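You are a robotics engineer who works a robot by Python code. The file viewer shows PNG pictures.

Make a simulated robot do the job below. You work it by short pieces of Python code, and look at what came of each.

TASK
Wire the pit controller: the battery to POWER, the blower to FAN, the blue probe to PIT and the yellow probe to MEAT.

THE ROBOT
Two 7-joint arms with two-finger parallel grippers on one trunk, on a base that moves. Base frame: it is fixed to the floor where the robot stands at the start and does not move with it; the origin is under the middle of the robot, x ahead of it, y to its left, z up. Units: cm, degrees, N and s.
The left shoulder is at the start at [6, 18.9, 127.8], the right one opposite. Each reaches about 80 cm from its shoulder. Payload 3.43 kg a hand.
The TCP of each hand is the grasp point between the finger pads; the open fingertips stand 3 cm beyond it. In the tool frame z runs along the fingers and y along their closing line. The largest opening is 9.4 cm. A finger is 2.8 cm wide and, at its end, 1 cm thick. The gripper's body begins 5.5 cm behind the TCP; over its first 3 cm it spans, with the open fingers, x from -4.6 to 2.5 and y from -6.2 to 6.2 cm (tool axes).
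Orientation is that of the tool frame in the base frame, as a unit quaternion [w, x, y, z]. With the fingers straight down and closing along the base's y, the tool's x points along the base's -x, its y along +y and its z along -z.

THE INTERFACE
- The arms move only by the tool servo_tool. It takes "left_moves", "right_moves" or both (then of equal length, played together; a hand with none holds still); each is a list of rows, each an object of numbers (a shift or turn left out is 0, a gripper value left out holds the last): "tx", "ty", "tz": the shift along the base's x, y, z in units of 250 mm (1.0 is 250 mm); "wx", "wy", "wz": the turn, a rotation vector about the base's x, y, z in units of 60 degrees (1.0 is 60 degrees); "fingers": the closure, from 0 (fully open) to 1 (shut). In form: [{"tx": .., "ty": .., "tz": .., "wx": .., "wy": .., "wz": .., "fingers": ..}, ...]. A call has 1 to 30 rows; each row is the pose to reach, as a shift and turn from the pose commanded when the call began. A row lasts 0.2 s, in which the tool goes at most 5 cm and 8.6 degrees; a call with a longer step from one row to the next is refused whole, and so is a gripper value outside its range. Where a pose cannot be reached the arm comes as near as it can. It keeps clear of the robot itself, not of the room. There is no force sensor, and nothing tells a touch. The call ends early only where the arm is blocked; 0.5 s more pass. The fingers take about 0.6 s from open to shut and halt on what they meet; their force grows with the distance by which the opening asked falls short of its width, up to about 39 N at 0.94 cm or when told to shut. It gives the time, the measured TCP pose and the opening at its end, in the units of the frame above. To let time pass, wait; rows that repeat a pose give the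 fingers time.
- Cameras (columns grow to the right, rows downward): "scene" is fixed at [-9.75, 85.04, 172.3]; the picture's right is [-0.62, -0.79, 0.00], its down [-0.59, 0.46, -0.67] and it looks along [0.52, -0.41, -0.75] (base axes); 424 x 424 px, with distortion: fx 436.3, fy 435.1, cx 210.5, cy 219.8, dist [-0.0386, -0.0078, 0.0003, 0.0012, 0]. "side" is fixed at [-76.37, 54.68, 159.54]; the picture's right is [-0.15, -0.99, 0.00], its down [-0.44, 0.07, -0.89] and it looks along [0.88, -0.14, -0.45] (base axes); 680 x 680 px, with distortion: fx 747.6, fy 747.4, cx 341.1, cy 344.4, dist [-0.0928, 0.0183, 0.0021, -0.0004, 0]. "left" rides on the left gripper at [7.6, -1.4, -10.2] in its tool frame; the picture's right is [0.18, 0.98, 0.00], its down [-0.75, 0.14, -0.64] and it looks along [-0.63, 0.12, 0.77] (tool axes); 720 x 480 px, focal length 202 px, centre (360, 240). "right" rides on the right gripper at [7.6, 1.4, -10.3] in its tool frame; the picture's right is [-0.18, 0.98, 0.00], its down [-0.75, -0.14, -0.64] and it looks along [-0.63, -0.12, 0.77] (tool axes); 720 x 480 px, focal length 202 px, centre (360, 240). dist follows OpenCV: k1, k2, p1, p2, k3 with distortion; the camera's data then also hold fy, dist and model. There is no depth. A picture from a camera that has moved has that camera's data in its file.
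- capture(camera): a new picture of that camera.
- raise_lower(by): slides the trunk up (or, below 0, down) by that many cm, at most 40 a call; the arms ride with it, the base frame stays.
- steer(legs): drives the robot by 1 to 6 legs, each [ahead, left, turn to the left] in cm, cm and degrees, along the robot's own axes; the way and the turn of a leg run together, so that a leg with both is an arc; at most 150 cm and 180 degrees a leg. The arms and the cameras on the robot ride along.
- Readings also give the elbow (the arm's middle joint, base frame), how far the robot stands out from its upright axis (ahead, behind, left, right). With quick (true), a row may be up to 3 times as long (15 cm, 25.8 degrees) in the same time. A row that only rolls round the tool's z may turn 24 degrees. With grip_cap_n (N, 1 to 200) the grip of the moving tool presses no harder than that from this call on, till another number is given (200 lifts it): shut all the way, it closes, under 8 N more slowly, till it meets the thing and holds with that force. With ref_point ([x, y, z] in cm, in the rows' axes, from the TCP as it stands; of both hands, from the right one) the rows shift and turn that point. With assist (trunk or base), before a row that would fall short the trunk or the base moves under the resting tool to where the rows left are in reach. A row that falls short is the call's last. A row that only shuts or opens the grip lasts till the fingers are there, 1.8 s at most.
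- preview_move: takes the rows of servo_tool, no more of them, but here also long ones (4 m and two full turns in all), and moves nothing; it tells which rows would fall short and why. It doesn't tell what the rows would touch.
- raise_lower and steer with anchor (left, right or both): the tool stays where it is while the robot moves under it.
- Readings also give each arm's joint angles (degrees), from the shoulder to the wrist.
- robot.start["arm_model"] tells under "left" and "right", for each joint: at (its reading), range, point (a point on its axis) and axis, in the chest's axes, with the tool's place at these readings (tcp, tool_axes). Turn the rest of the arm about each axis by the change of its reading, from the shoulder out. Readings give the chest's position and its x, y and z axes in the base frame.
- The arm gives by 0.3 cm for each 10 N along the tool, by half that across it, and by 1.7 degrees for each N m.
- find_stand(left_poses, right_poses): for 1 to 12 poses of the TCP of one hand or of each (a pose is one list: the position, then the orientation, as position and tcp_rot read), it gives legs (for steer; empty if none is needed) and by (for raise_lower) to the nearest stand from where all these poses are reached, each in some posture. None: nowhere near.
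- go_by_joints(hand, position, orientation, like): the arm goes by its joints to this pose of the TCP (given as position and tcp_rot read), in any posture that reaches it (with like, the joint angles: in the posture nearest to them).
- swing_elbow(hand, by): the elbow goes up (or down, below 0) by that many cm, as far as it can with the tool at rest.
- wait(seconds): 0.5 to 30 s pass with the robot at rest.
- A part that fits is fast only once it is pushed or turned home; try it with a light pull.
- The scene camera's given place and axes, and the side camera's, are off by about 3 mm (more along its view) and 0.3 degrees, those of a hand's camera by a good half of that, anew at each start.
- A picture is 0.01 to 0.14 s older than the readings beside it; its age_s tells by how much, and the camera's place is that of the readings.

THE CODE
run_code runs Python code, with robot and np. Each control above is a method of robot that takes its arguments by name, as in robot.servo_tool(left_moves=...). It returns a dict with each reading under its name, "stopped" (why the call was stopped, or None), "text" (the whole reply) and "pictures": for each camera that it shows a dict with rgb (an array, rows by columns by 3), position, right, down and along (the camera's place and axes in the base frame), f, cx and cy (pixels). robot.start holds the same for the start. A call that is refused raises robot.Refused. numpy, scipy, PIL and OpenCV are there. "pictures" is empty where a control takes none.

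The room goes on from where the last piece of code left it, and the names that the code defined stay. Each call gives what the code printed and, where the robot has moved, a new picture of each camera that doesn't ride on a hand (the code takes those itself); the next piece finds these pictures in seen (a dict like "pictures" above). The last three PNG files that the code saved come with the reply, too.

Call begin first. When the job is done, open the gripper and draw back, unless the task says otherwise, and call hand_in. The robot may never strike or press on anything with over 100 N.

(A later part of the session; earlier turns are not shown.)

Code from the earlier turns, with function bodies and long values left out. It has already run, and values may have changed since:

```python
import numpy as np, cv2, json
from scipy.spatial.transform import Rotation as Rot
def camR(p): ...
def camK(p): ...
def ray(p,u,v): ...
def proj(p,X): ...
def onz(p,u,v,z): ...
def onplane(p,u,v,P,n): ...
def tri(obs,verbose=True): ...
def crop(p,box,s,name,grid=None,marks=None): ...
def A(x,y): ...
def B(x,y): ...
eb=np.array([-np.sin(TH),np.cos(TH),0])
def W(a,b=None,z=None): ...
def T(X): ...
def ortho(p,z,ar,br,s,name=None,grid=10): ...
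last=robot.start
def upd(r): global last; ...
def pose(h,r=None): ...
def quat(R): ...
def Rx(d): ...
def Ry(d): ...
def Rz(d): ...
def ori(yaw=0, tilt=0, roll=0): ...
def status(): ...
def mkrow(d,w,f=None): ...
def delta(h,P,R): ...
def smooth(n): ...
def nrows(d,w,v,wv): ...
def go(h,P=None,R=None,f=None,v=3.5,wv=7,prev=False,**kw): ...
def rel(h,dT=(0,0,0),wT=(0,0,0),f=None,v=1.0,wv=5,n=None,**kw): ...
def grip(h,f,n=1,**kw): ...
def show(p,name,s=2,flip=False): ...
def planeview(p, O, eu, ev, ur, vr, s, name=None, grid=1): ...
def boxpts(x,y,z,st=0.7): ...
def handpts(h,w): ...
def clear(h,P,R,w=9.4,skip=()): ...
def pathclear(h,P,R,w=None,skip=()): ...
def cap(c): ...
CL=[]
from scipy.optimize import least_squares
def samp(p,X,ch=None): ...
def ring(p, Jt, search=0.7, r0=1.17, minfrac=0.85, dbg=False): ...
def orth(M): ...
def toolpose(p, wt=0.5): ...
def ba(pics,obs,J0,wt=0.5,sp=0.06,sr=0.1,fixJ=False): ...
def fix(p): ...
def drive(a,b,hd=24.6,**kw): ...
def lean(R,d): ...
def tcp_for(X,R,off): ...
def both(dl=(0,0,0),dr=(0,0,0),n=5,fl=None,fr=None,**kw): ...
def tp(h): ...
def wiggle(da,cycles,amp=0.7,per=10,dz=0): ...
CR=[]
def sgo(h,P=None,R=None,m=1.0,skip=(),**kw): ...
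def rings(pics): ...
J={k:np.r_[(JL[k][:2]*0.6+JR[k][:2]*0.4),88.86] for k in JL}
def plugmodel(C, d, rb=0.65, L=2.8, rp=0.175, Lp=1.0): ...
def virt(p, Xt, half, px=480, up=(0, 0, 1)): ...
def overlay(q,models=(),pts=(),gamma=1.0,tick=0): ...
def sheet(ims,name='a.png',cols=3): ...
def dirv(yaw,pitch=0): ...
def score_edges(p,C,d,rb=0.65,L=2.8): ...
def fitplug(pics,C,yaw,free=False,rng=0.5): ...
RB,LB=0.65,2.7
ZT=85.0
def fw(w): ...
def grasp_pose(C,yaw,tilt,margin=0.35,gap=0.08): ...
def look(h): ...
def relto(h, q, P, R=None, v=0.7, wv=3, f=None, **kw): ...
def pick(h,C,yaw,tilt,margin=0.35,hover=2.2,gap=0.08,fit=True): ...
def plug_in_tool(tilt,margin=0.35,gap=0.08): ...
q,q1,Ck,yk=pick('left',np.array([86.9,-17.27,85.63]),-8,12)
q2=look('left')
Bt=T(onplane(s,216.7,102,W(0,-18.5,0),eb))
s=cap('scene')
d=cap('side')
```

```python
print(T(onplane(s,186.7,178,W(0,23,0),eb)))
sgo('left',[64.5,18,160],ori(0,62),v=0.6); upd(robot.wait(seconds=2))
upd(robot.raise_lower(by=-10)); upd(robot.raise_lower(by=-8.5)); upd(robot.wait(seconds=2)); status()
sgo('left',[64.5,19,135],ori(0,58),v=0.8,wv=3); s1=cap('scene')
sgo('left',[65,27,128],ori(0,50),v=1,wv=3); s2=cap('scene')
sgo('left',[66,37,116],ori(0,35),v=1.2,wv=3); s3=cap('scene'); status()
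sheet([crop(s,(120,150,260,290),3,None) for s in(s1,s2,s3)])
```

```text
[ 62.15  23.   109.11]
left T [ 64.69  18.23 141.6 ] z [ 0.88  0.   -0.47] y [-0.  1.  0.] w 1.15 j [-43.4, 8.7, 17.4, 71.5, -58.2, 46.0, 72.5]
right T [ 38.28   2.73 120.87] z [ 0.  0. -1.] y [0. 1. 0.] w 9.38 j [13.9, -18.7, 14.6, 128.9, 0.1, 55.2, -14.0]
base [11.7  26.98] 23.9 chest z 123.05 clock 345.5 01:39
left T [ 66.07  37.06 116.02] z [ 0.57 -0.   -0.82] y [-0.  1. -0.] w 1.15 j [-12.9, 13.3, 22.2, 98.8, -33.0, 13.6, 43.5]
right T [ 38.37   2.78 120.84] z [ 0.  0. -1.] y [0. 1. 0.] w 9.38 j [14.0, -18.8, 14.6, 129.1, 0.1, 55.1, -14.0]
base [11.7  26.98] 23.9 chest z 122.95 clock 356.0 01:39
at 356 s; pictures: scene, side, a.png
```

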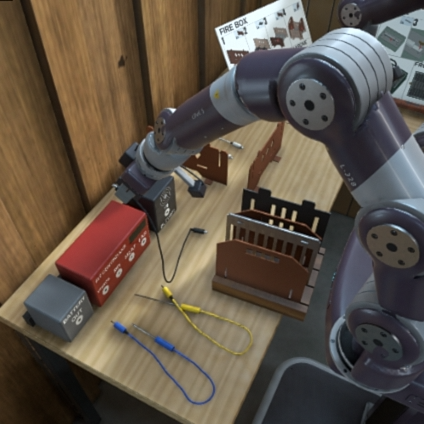

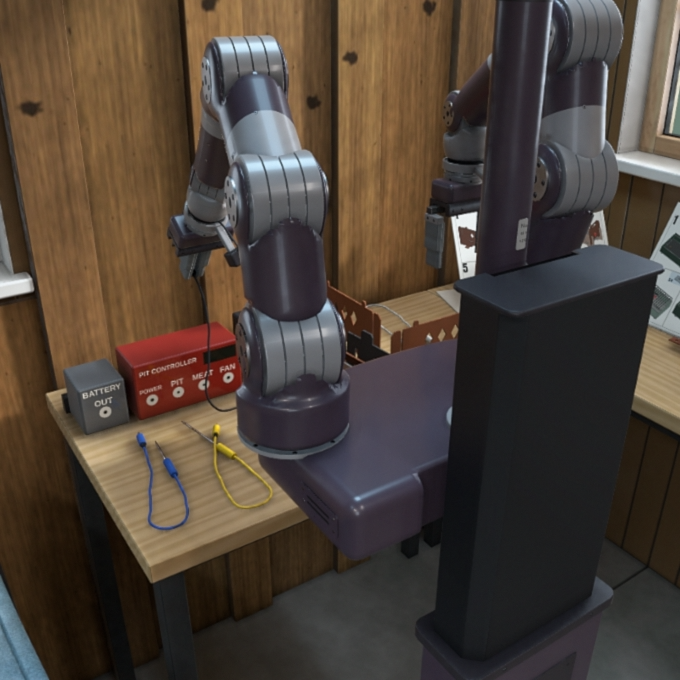

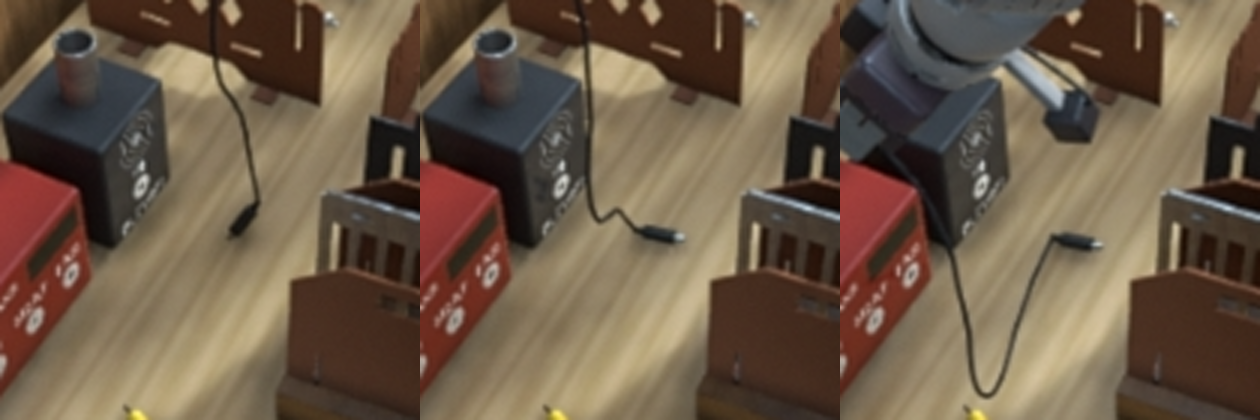

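```python
sgo('left',[66,48,114],ori(0,20),v=1.2,wv=3); s1=cap('scene')
sgo('left',[67,55,112],ori(0,14),v=0.8,wv=3); s2=cap('scene'); status()
sheet([crop(s,(120,180,260,320),3,None) for s in(s1,s2)])
```

```text
left T [ 67.31  55.18 111.87] z [ 0.24 -0.   -0.97] y [-0.  1. -0.] w 1.15 j [12.2, 32.9, 9.2, 85.7, 4.7, 38.9, -15.0]
right T [ 38.3    2.96 120.87] z [ 0.  0. -1.] y [0. 1. 0.] w 9.38 j [14.0, -18.8, 14.6, 129.1, 0.1, 55.1, -14.1]
base [11.7  26.97] 23.9 chest z 122.95 clock 366.8 01:40
at 367 s; pictures: scene, side, a.png
```

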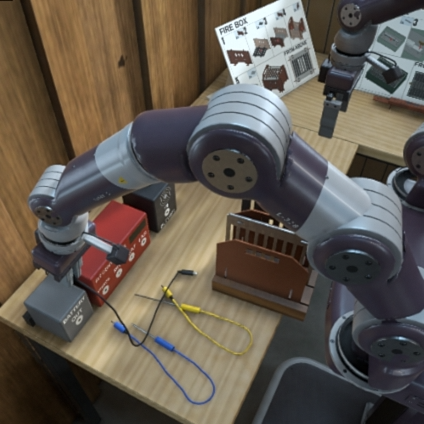

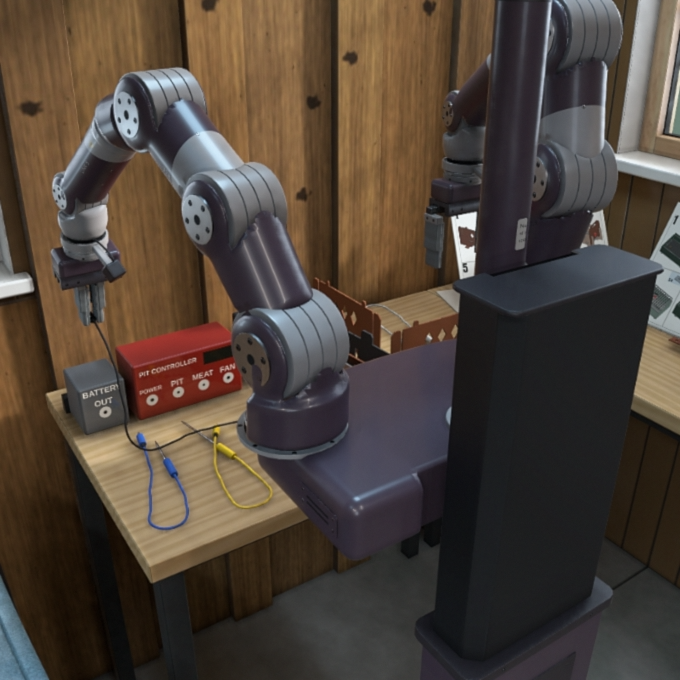

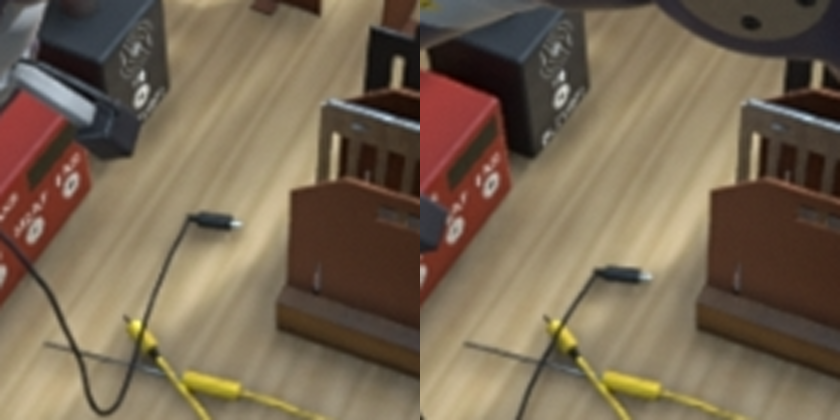

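```python
Ct=np.array([-1.85,0,3.08]); dt=plug_in_tool(12)[1]
R=ori(0,12); Pp=tcp_for(J['OUT']-[2.1,0,0],R,Ct)
sgo('left',Pp+[-1,0,8],R,v=1.5); sgo('left',Pp,R,v=1,m=0.5)
sgo('right',[58,10,114],ori(20,10)); sgo('right',[63.5,30,108],ori(70,20)); sgo('right',[64,40,94.5],ori(88,28),v=2); status()
v1=look('right'); o1=look('left')
def ringfix(q,keys=None,minfrac=0.8,verbose=True):
    # shift of the camera that brings the seen rings onto the mapped jacks (plus a weak prior)
    ob=[]
    for k in (keys or J):
        r=ring(q,J[k],search=0.4,minfrac=minfrac)
        if r: ob.append((k,proj(q,W(r[0]))))
    def mk(x):
        Rr=Rot.from_rotvec(np.radians(x[3:])).as_matrix(); p=dict(q); M=camR(q)@Rr.T
        p.update(position=q['tp']+x[:3]+Rr@(q['position']-q['tp']),right=M[0],down=M[1],along=M[2],tp=q['tp']+x[:3],tR=Rr@q['tR']); return p
    s=least_squares(lambda x:np.r_[np.concatenate([(proj(mk(x),W(J[k]))-uv)/0.1 for k,uv in ob]+[np.zeros(1)]),x[:3]/0.06,x[3:]/0.07],np.zeros(6))
    if verbose: print('ringfix',q['cam'],[k for k,_ in ob],T(s.x[:3]),s.x[3:],'cost %.1f'%s.cost)
    return mk(s.x)
v1=ringfix(v1); o1=ringfix(o1)
C=T(o1['tp']+o1['tR']@Ct); d=T(o1['tR']@dt); print('face-jack',C-J['OUT'],d)
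def ringmodel(k,r=1.18):
    th=np.linspace(0,2*np.pi,40); return J[k]+np.stack([0*th,np.cos(th),np.sin(th)],1)*r
def views(k,C,d,qs,rp=0.275,Lp=1.0,half=2.2,px=480,gamma=0.75,name='a.png'):
    sheet([overlay(virt(q,J[k]-[1.0,0,0] if i else J[k]-[2,0,0],half if i else 3.2,px),plugmodel(C,d,RB,LB,rp,Lp)+[ringmodel(k)],[J[k]],gamma=gamma) for i,q in enumerate(qs)],name)
views('OUT',C,d,[o1,v1])
```

```text
left T [67.52 54.59 91.5 ] z [ 0.2  -0.   -0.98] y [ 0.  1. -0.] w 1.15 j [11.3, 56.8, 17.8, 75.1, 7.2, 18.7, -17.8]
right T [64.13 39.76 94.56] z [ 0.02  0.47 -0.88] y [-1.    0.03 -0.  ] w 9.38 j [-25.9, 60.6, 21.6, 54.7, 42.8, 37.4, -96.0]
base [11.7  26.98] 24.0 chest z 123.7 clock 381.5 01:41
ringfix right ['PIT', 'MEAT'] [ 0.14 -0.07 -0.09] [-0.02 -0.01 -0.03] cost 5.1
ringfix left ['POWER', 'PIT', 'MEAT', 'FAN'] [0.01 0.08 0.04] [-0.01 -0.01  0.01] cost 1.9
face-jack [-1.99  0.2  -0.03] [ 1.   -0.01 -0.  ]
at 383 s; pictures: scene, side, a.png
```

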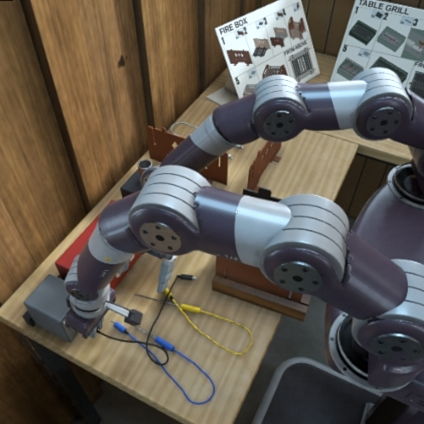

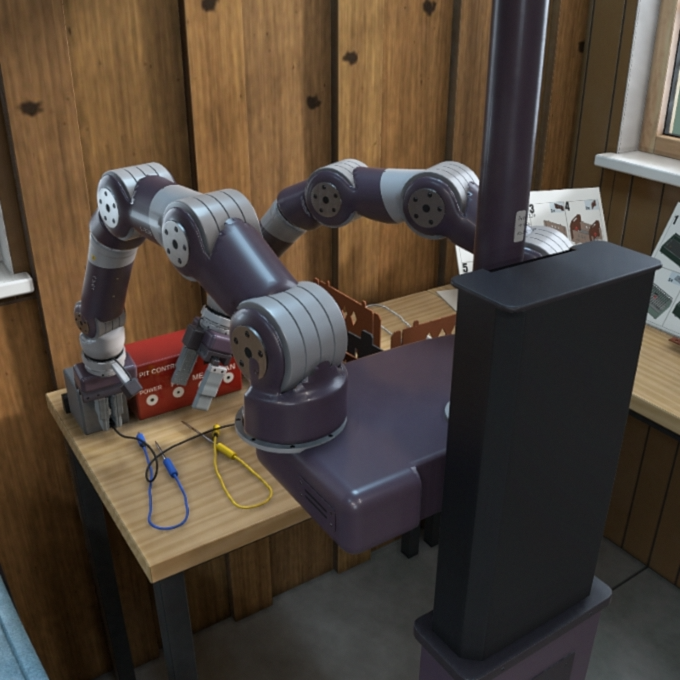

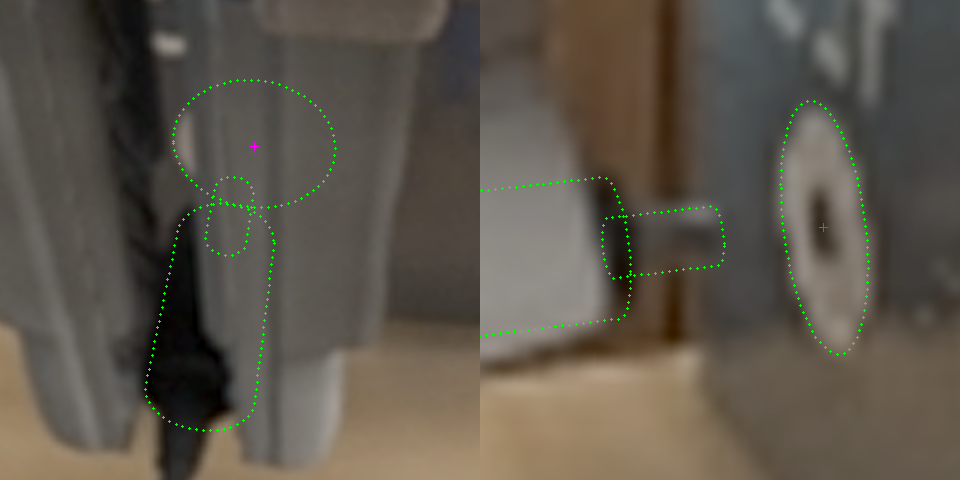

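```python
def tipviews(q,w,half=1.0,px=360):
    out=[]
    for sy in(1,-1):
        X=lambda x,y,z: T(q['tp']+q['tR']@np.array([x,y,z]))
        v=virt(q,X(1.4,sy*w/2,2.7),half,px,up=T(-q['tR'][:,2]))
        im=overlay(v,gamma=0.8)
        for P in [X(1.4,sy*w/2,z) for z in np.arange(1.5,3.01,.1)]+[X(x,sy*w/2,3) for x in np.arange(-1.4,1.41,.15)]:
            u=proj(v,W(P)); cv2.circle(im,(int(round(u[0])),int(round(u[1]))),1,(0,255,0),-1)
        out.append(im)
    return out
sheet(tipviews(fix(CL[11]),9.38)+tipviews(o1,1.15)+tipviews(fix(CR[1]),9.38),cols=4)
```

```text
at 383 s; pictures: a.png
```

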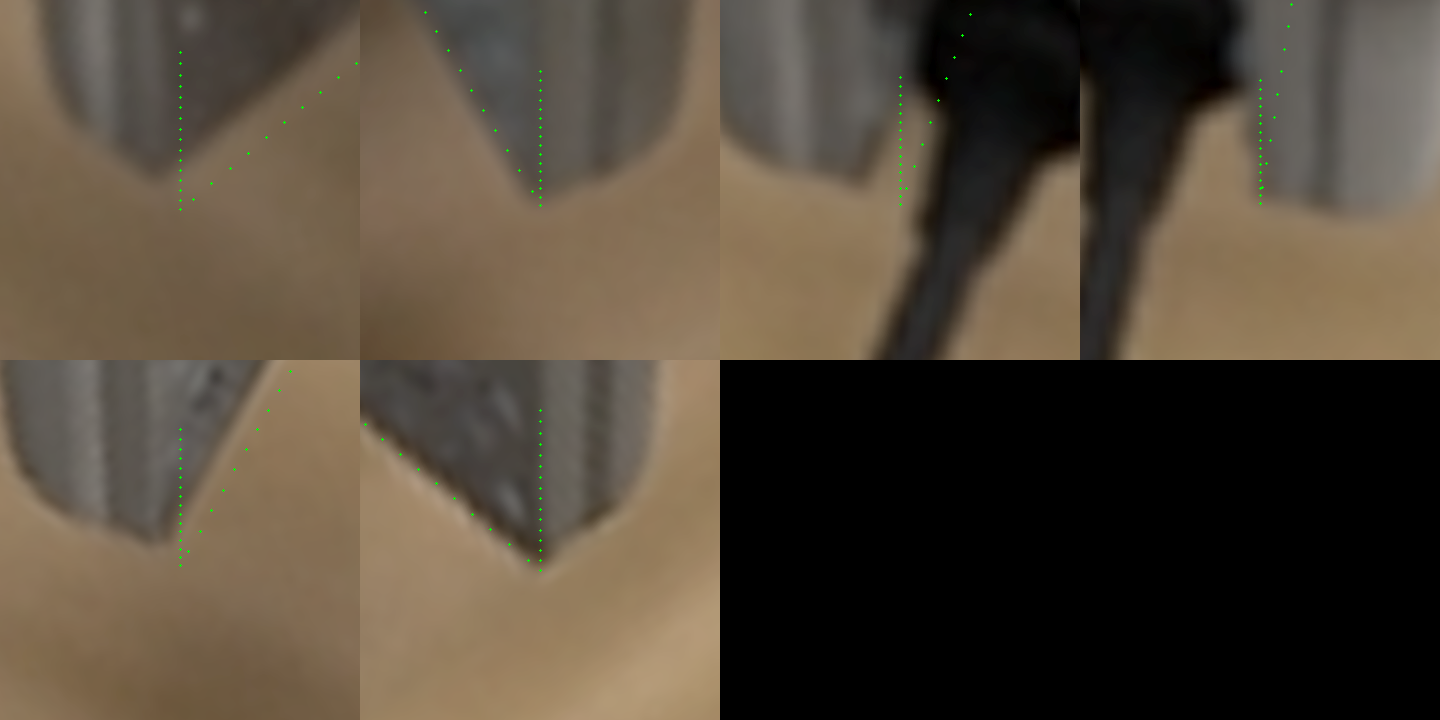

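```python
Ct=np.array([-1.85,0.1,3.12])
def align(k,h='left',rp=0.275,Lp=1.0,img=True,half=1.5):
    global v1,o1
    o='right' if h=='left' else 'left'
    upd(robot.wait(seconds=0.5)); v1=ringfix(fix(cap(o)),minfrac=0.75); o1=ringfix(fix(cap(h)))
    C=T(o1['tp']+o1['tR']@Ct); d=T(o1['tR']@dt); print('face-jack',C-J[k],'tip',C+d*Lp-J[k],'dir deg',np.degrees([np.arctan2(d[1],d[0]),np.arcsin(d[2])]),'w',last[h+'_width'])
    if img:
        v=virt(v1,J[k]-[0.7,0,0],half,420); M=plugmodel(C,d,RB,LB,rp,Lp)+[ringmodel(k)]
        sheet([overlay(virt(o1,J[k]-[2.3,0,0],2.8,420),M,[J[k]],gamma=0.75),overlay(v,M,[J[k]],gamma=0.75),overlay(v,gamma=0.75)])
    return C,d
rel('left',(0.65,-0.3,0.08),n=4); C,d=align('OUT')
```

```text
ringfix right ['PIT', 'MEAT'] [ 0.14 -0.07 -0.08] [-0.01 -0.01 -0.03] cost 4.8
ringfix left ['POWER', 'PIT', 'MEAT', 'FAN'] [-0.07 -0.06 -0.02] [ 0.06  0.04 -0.02] cost 3.0
face-jack [-1.38 -0.08  0.04] tip [-0.38 -0.08  0.03] dir deg [-0.29 -0.22] w 1.15
at 385 s; pictures: scene, side, a.png
```

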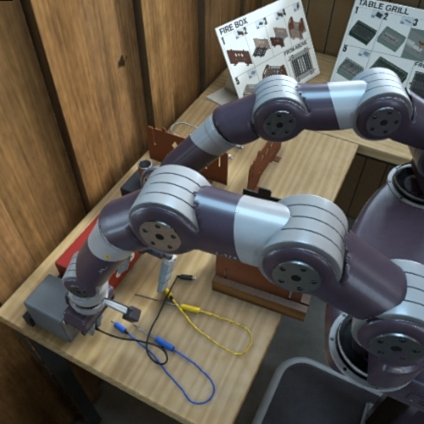

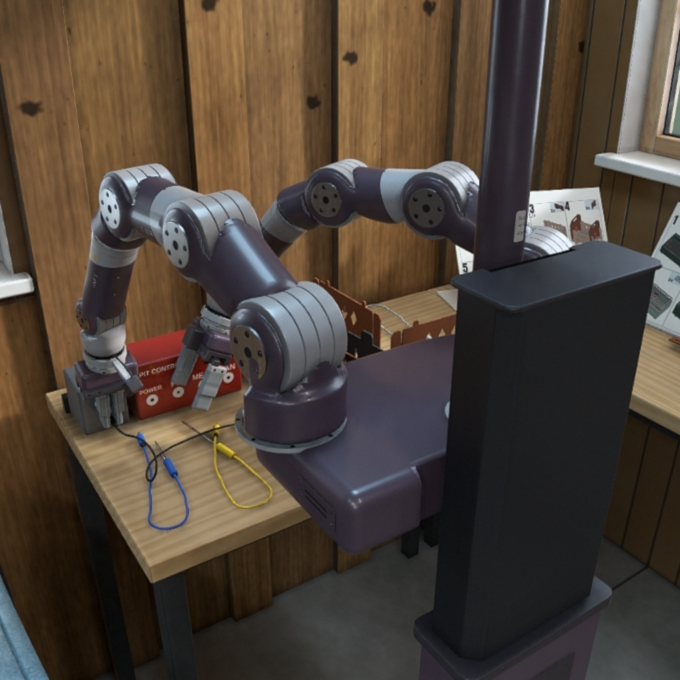

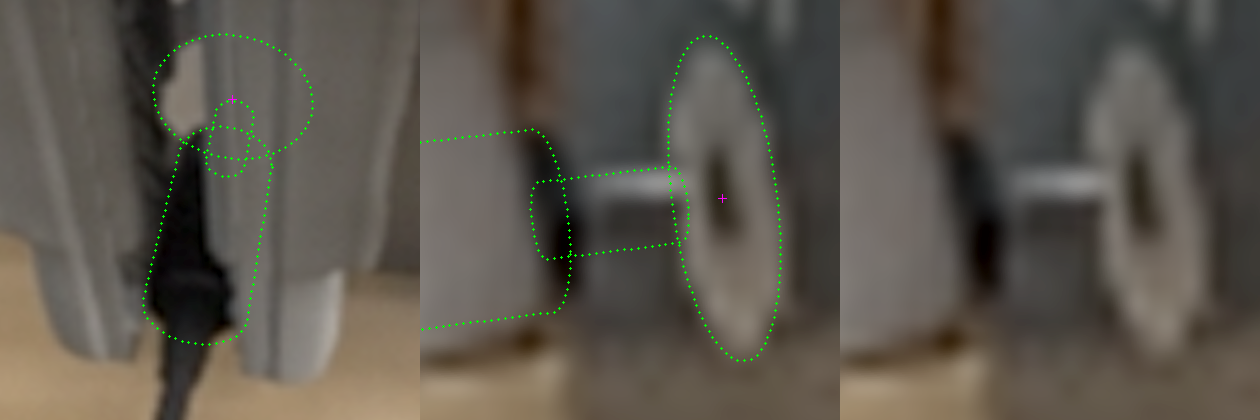

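```python
rel('left',(0.1,0.06,0.01),n=2); rel('left',(0.7,0,0),n=8); C,d=align('OUT')
```

```text
ringfix right ['PIT', 'MEAT'] [ 0.12 -0.07 -0.08] [-0.03 -0.02 -0.01] cost 4.2
ringfix left ['POWER', 'PIT', 'MEAT'] [ 0.   -0.02  0.05] [-0.   -0.   -0.02] cost 0.6
face-jack [-0.68 -0.01 -0.02] tip [ 0.32 -0.02 -0.03] dir deg [-0.28 -0.45] w 1.15
at 388 s; pictures: scene, side, a.png
```

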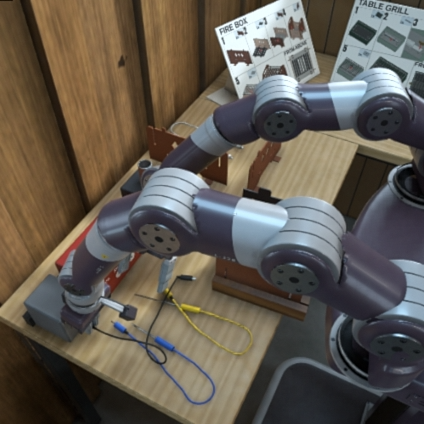

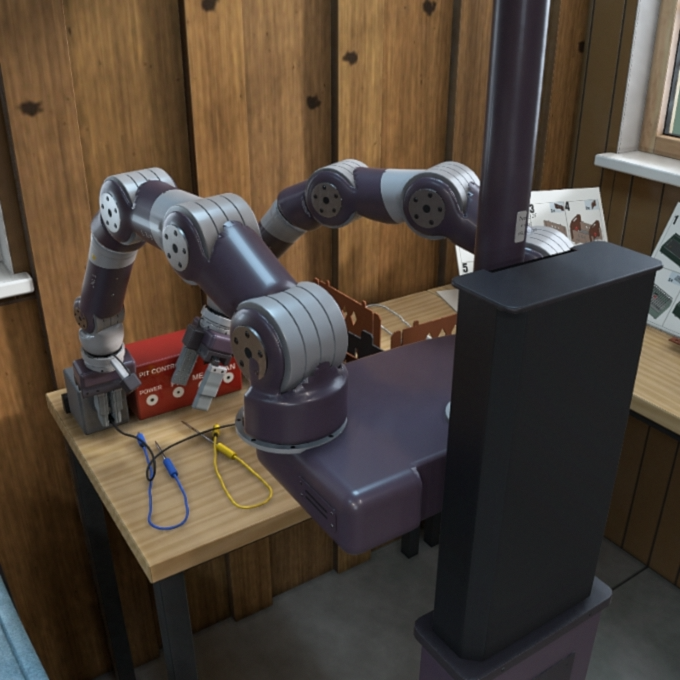

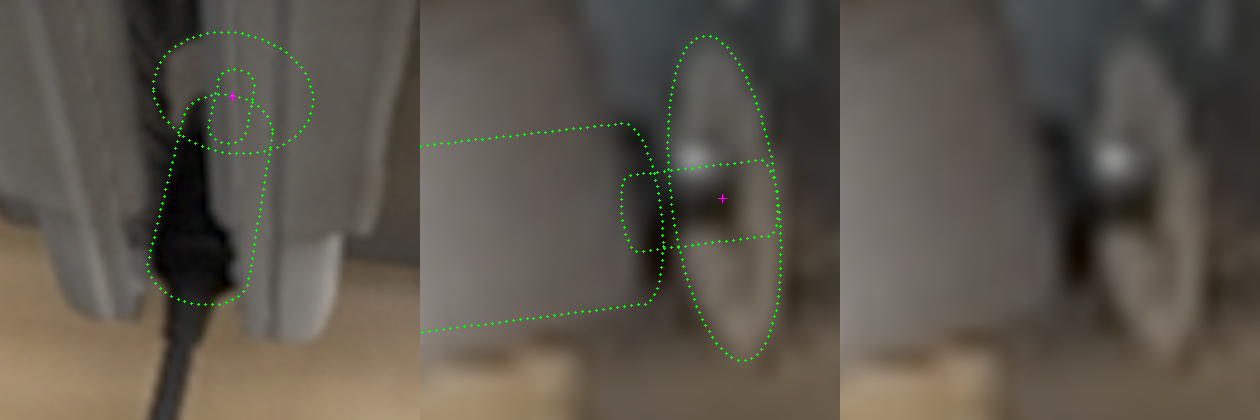

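```python
def prog(k,h='left'):
    upd(robot.wait(seconds=0.5)); o=ringfix(fix(cap(h)),verbose=False); C=T(o['tp']+o['tR']@Ct); d=T(o['tR']@dt)
    return np.r_[C-J[k],np.degrees([np.arctan2(d[1],d[0]),np.arcsin(d[2])])]
for st in(0.3,0.3,0.25):
    rel('left',(st,0,0),n=4); print(st,prog('OUT'))
C,d=align('OUT')
```

```text
0.3 [-0.56 -0.01 -0.01 -0.35 -0.89]
0.3 [-0.17 -0.01 -0.01 -0.38 -0.71]
0.25 [-0.1  -0.01 -0.   -0.35 -0.71]
ringfix right ['PIT', 'MEAT'] [ 0.11 -0.08 -0.07] [-0.03 -0.02 -0.01] cost 3.6
ringfix left ['POWER', 'PIT', 'MEAT'] [0.08 0.05 0.02] [-0.02 -0.02  0.06] cost 1.9
face-jack [-0.1  -0.01 -0.  ] tip [ 0.9  -0.02 -0.01] dir deg [-0.35 -0.71] w 1.15
at 393 s; pictures: scene, side, a.png
```

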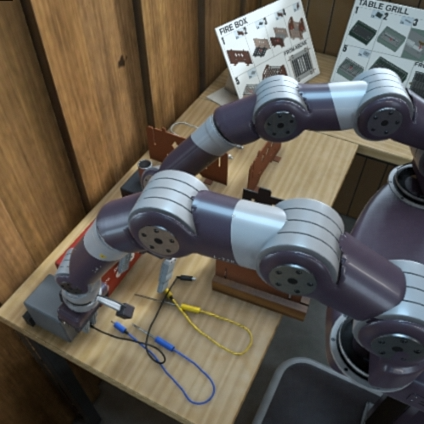

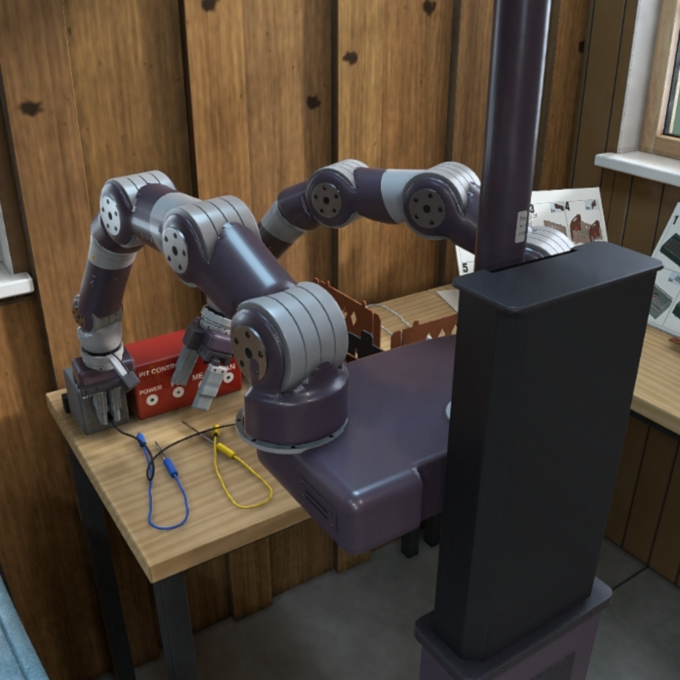

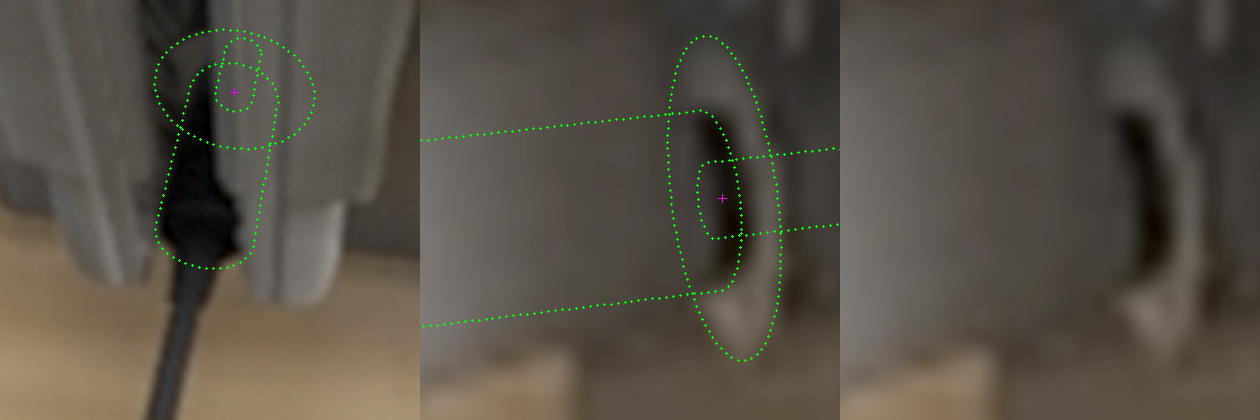

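```python
rel('left',(0.12,0,0),n=3); print('push',prog('OUT'))
rel('left',(-0.25,0,0),n=3); print('ease',prog('OUT'))
rel('left',(-0.25,0,0),n=3); print('neutral',prog('OUT'))
rel('left',(-0.1,0,0),n=3); print('pull',prog('OUT'))
rel('left',(0.3,0,0),n=3); print('push again',prog('OUT'))
```

```text
push [-0.11 -0.01  0.   -0.34 -0.9 ]
ease [-0.09 -0.01 -0.01 -0.37 -0.59]
neutral [-0.11 -0.    0.01 -0.35 -0.46]
pull [-0.1  -0.01 -0.02 -0.46 -0.29]
push again [-0.11 -0.    0.01 -0.33 -0.64]
at 399 s; pictures: scene, side
```

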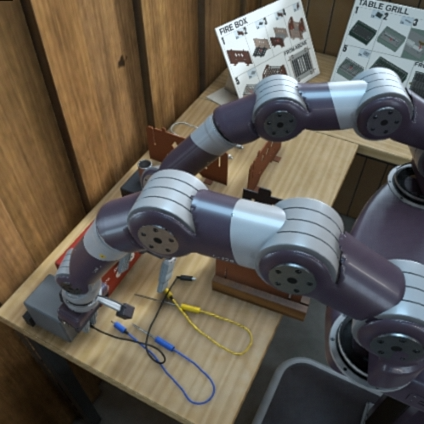

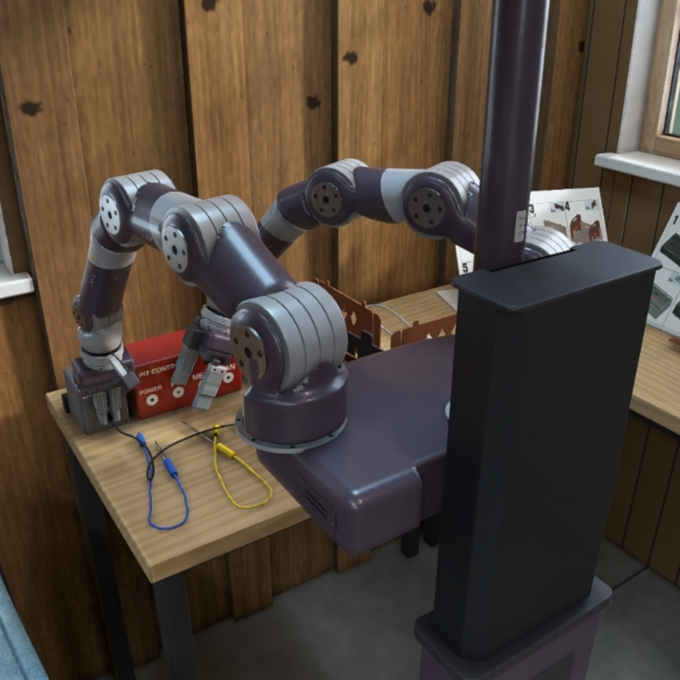

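```python
rel('left',(-0.15,0,0),n=2); grip('left',fw(3.0),n=4); rel('left',(-0.6,0,4),v=0.8)
v=look('right'); o=look('left'); 
M=plugmodel(J['OUT'],[1,0,0],RB,LB,0.275,1.0)[:1]+[ringmodel('OUT')]
a=ortho(v,85.6,(50,70),(24,44),21,None,2)[:420,:420]
sheet([overlay(virt(ringfix(o),J['OUT']-[1.5,0,0],3,420),M,gamma=0.75),overlay(virt(ringfix(v),J['OUT']-[1.5,0,0],3,420),gamma=0.75),a])
```

```text
ringfix left ['POWER', 'PIT', 'FAN'] [-0.04  0.07  0.01] [-0.02 -0.01  0.01] cost 1.4
ringfix right ['PIT', 'MEAT'] [ 0.11 -0.08 -0.06] [-0.01 -0.01 -0.02] cost 3.4
at 404 s; pictures: scene, side, a.png
```

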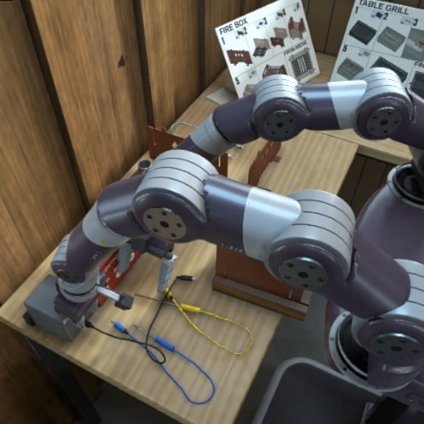

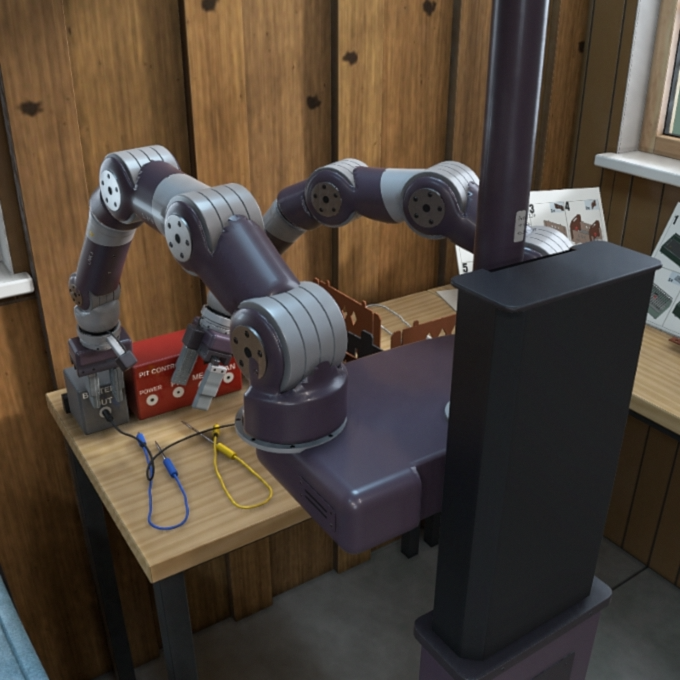

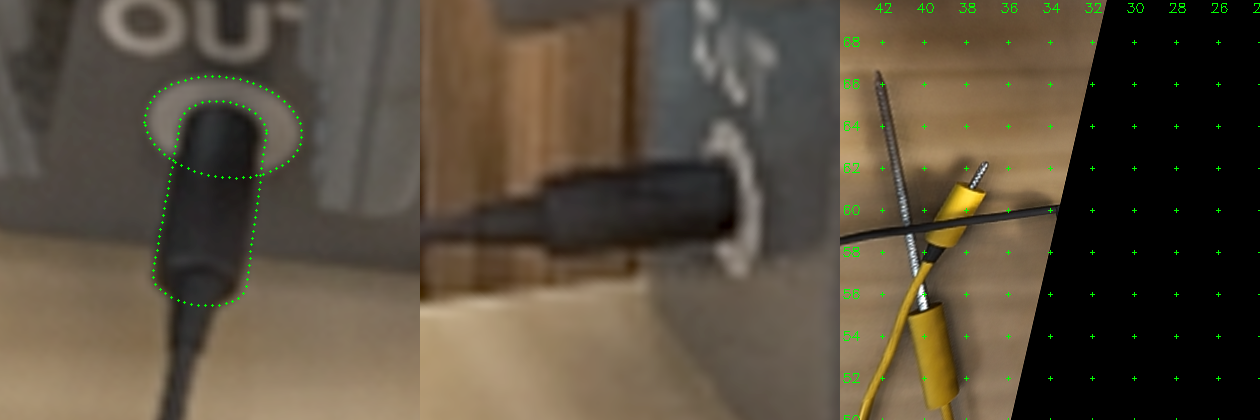

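```python
sgo('right',[64,33,106],ori(80,22)); sgo('right',[60,2,112],ori(20,10))
sgo('left',[64,52,104],ori(-10,10)); sgo('left',[62,33,103],ori(-70,5)); q=look('left'); status()
ortho(q,85.65,(48,73),(22,58),22,'a.png',2)
```

```text
Traceback (most recent call last):
  File "code63", line 2, in <module>
    sgo('right',[64,33,106],ori(80,22)); sgo('right',[60,2,112],ori(20,10))
    ~~~^^^^^^^^^^^^^^^^^^^^^^^^^^^^^^^^
  File "code36", line 4, in sgo
    if c[0]<m: raise RuntimeError('too close %s'%(c,))
               ^^^^^^^^^^^^^^^^^^^^^^^^^^^^^^^^^^^^^^^
RuntimeError: too close (0.92, 'finger', 'ctl')
at 404 s; pictures: none, as the robot has not moved
```

```python
sgo('right',[63,35,106],ori(88,25),m=0.7); sgo('right',[60,2,113],ori(20,10))
sgo('left',[64,52,104],ori(-10,10)); sgo('left',[62,33,103],ori(-70,5)); q=look('left'); status()
ortho(q,85.65,(48,73),(22,58),22,'a.png',2)
```

```text
left T [ 61.92  33.02 103.  ] z [ 0.04 -0.08 -1.  ] y [0.94 0.35 0.  ] w 2.97 j [-13.9, 38.4, 17.4, 85.2, 7.2, 36.0, -61.2]
right T [ 60.1    2.01 112.84] z [ 0.16  0.06 -0.98] y [-0.35  0.94  0.  ] w 9.38 j [10.2, 17.2, 22.0, 93.4, 8.1, 38.9, -36.8]
base [11.7  26.97] 23.9 chest z 123.63 clock 413.9 01:44
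at 414 s; pictures: scene, side, a.png
```

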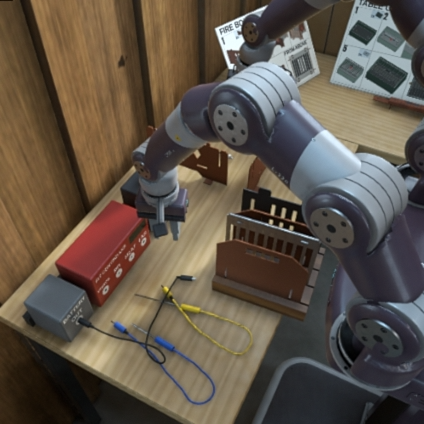

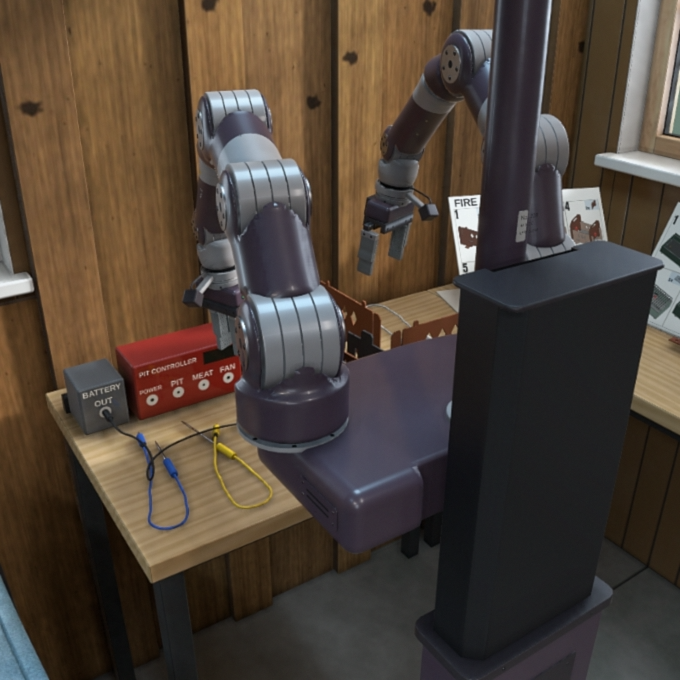

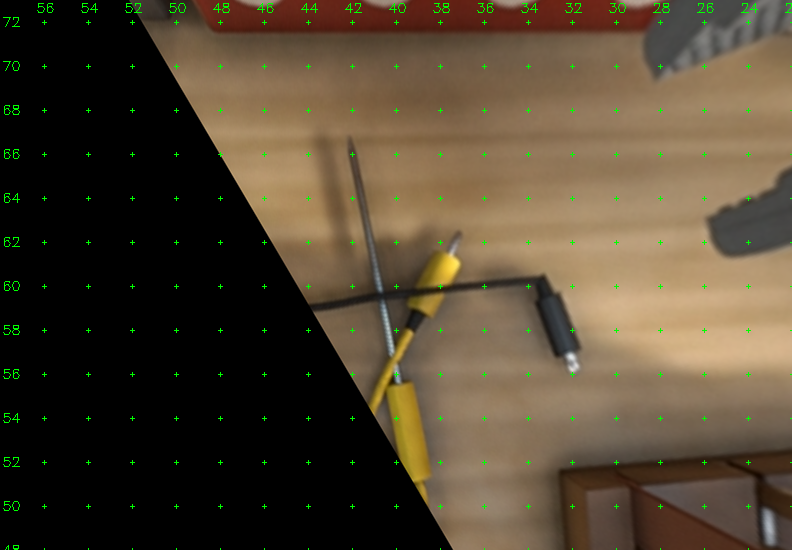

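```python
def grasp_pose(C,yaw,tilt,margin=0.35,gap=0.08):
    t=np.radians(tilt); P=np.array(C,float)-dirv(yaw)*(1.4*np.cos(t)+3*np.sin(t)+margin)-0.1*dirv(yaw+90); P[2]=ZT+gap+3*np.cos(t)+1.4*np.sin(t)
    return P,ori(yaw,tilt)
RB=0.62
x=fitplug([q],[57.0,32.2,85.62],-162,rng=0.25); print(x); Ck=np.array([x[0],x[1],85.62]); yk=x[2]
P,R=grasp_pose(Ck,yk,7); print(P,clear('left',P,R,2.8)); 
sgo('left',P+[0,0,12],R,f=fw(2.8)); sgo('left',P+[0,0,2.5],R,v=1.2,m=0.8); q=look('left'); status()
x=fitplug([q],Ck,yk,rng=0.25); print(x)
sheet([overlay(virt(q,Ck+[1,0,0],4,480),plugmodel([x[0],x[1],85.62],dirv(x[2]),RB,LB,0.275,1.0),gamma=0.8),crop(cap('scene'),(100,190,220,310),4,None)])
```

```text
[  56.99   32.2  -159.3 ]
[58.93 33.03 88.23] [(0.08, 'finger', 'table'), (1.08, 'cam', 'ctl'), (2.91, 'body', 'plates')]
left T [59.05 33.27 90.79] z [-0.11 -0.04 -0.99] y [ 0.35 -0.94 -0.  ] w 2.75 j [-14.8, 53.7, 23.0, 74.8, 7.2, 34.1, -150.3]
right T [ 60.1    2.01 112.84] z [ 0.16  0.06 -0.98] y [-0.35  0.94  0.  ] w 9.38 j [10.2, 17.2, 22.0, 93.4, 8.1, 38.9, -36.9]
base [11.7  26.98] 23.9 chest z 123.63 clock 420.6 01:44
[  56.9    32.07 -159.34]
at 421 s; pictures: scene, side, a.png
```

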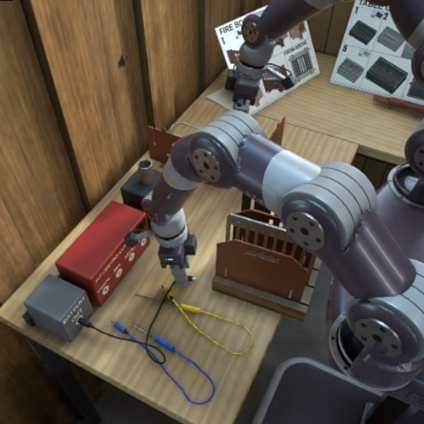

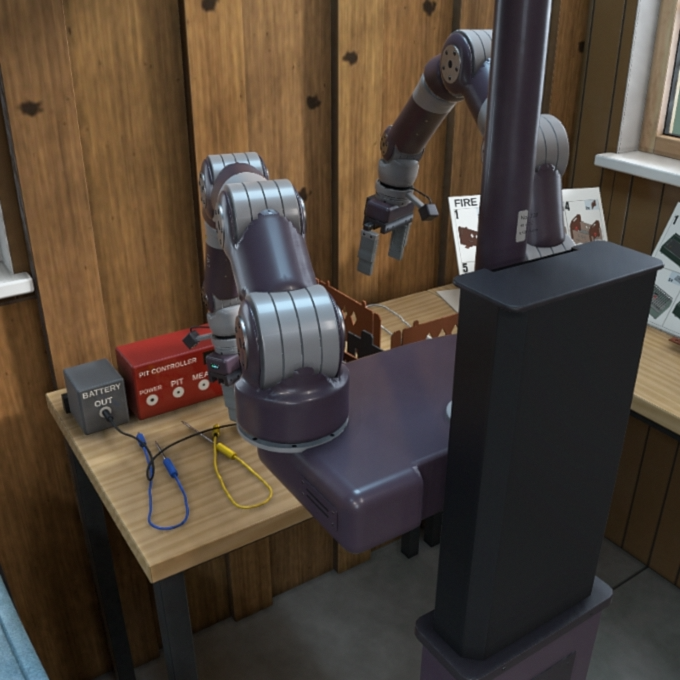

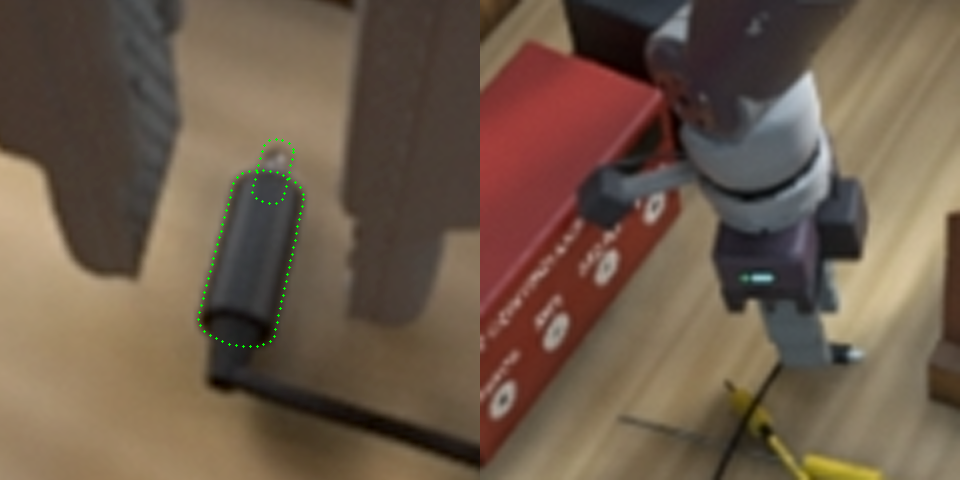

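```python
Ck=np.array([x[0],x[1],85.62]); yk=x[2]; P,R=grasp_pose(Ck,yk,7,margin=0.45); relto('left',q,P,R,v=0.5); q1=look('left'); print(T(q1['tp'])-P)
grip('left',1); q2=look('left'); print(last['left_width'])
Ct=q2['tR'].T@(W(Ck)-q2['tp']); Ct[1]=0.1; dt=np.array([-np.cos(np.radians(7)),0,np.sin(np.radians(7))]); print(Ct)
rel('left',(0,0.5,6),v=1); sgo('left',[58,39,104],ori(-140,7),v=1.5); sgo('left',[56,43,110],ori(-70,7),v=1.5); sgo('left',[53,45,110],ori(0,7),v=1.5); q3=look('left'); status()
sheet([overlay(virt(k,T(k['tp']+k['tR']@[0,0,2.5]),4,360),gamma=0.7) for k in(q1,q2,q3)])
```

```text
[ 0.04  0.03 -0.11]
1.18
[-1.89  0.1   2.77]
left T [ 52.94  44.96 109.92] z [ 0.12 -0.   -0.99] y [-0.  1. -0.] w 1.18 j [-1.2, 10.0, 23.4, 112.1, -0.3, 27.5, 1.8]
right T [ 60.1    2.05 112.85] z [ 0.16  0.06 -0.98] y [-0.35  0.94  0.  ] w 9.38 j [10.2, 17.3, 22.0, 93.3, 8.1, 39.0, -36.8]
base [11.7  26.98] 23.9 chest z 123.69 clock 434.6 01:45
at 435 s; pictures: scene, side, a.png
```

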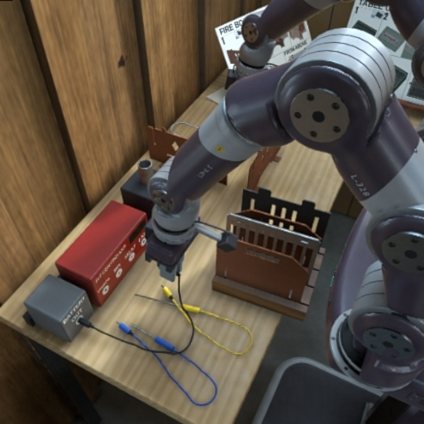

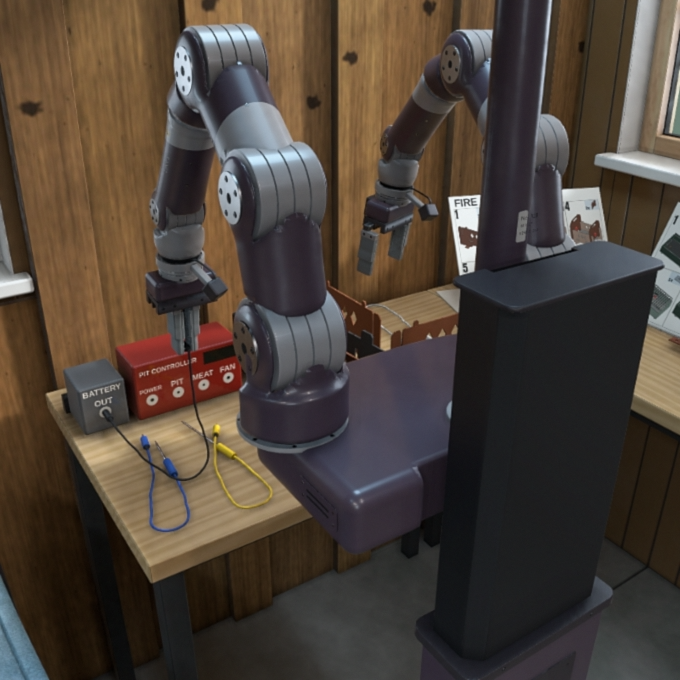

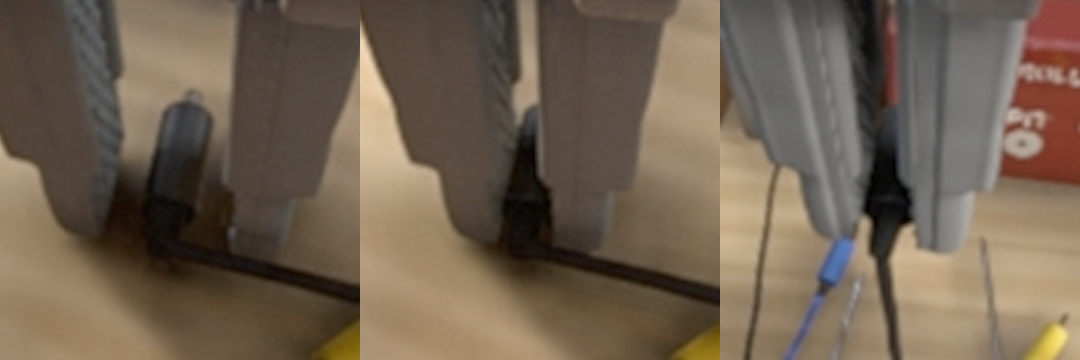

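```python
R=ori(0.2,7); Pp=tcp_for(J['POWER']-[1.9,0,0],R,Ct); print(Pp,clear('left',Pp+[1.9,0,0],R,1.2))
sgo('left',[57,45.6,99],R,v=1.5); sgo('left',Pp+[-1.5,0,1],R,v=1.2); sgo('left',Pp,R,v=0.6,m=0.5)
sgo('right',[63,22,108],ori(70,20)); sgo('right',[63.8,29,100],ori(88,28),v=2,m=0.7); sgo('right',[64,31,92.5],ori(88,32),v=1.5,m=0.7)
C,d=align('POWER',half=1.8)
```

```text
[67.37 45.58 91.37] [(0.37, 'finger', 'ctl'), (0.68, 'body', 'ctl'), (2.81, 'finger', 'battery')]
ringfix right ['POWER', 'PIT', 'FAN'] [ 0.04 -0.08 -0.03] [0.01 0.01 0.  ] cost 2.4
ringfix left ['PIT', 'MEAT'] [-0.03 -0.02  0.05] [ 0.   -0.   -0.03] cost 0.9
face-jack [-1.99 -0.18 -0.07] tip [-0.99 -0.18 -0.07] dir deg [ 0.   -0.01] w 1.18
at 449 s; pictures: scene, side, a.png
```

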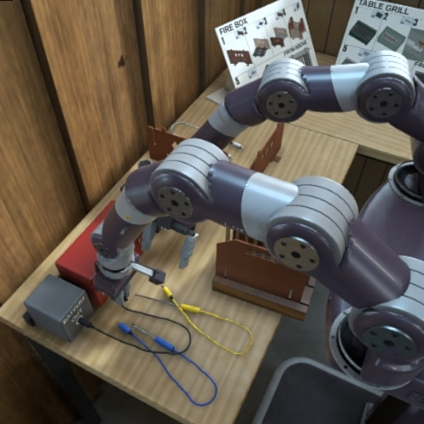

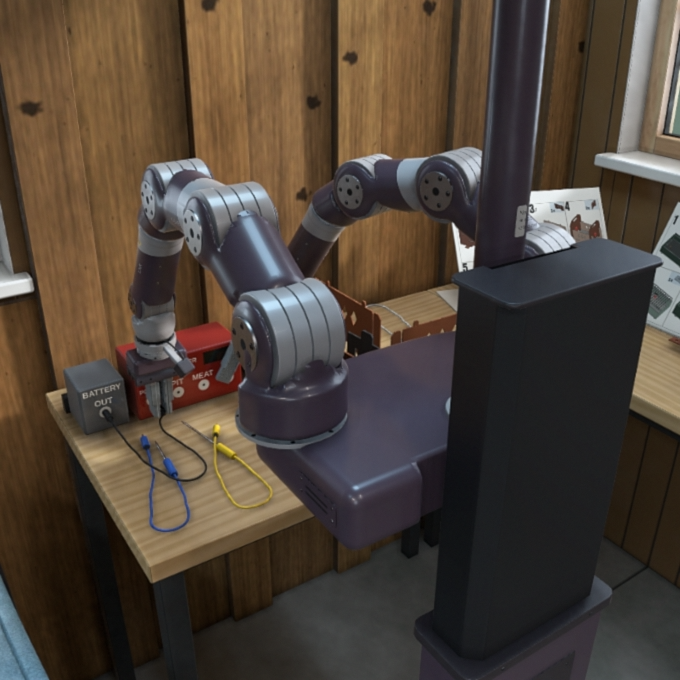

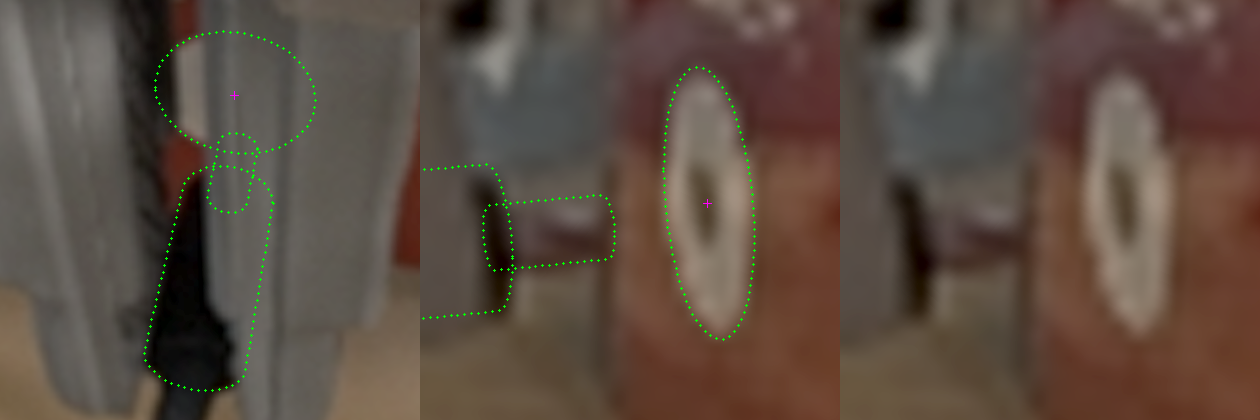

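```python
rel('left',(0.7,0.18,0.09),n=4); C,d=align('POWER',half=1.5)
```

```text
ringfix right ['POWER', 'PIT', 'FAN'] [ 0.04 -0.08 -0.04] [0.   0.   0.01] cost 2.7
ringfix left ['PIT', 'MEAT'] [0.02 0.03 0.05] [-0.   -0.01 -0.  ] cost 0.6
face-jack [-1.34  0.03 -0.01] tip [-0.34  0.03 -0.01] dir deg [ 0.03 -0.03] w 1.18
at 450 s; pictures: scene, side, a.png
```

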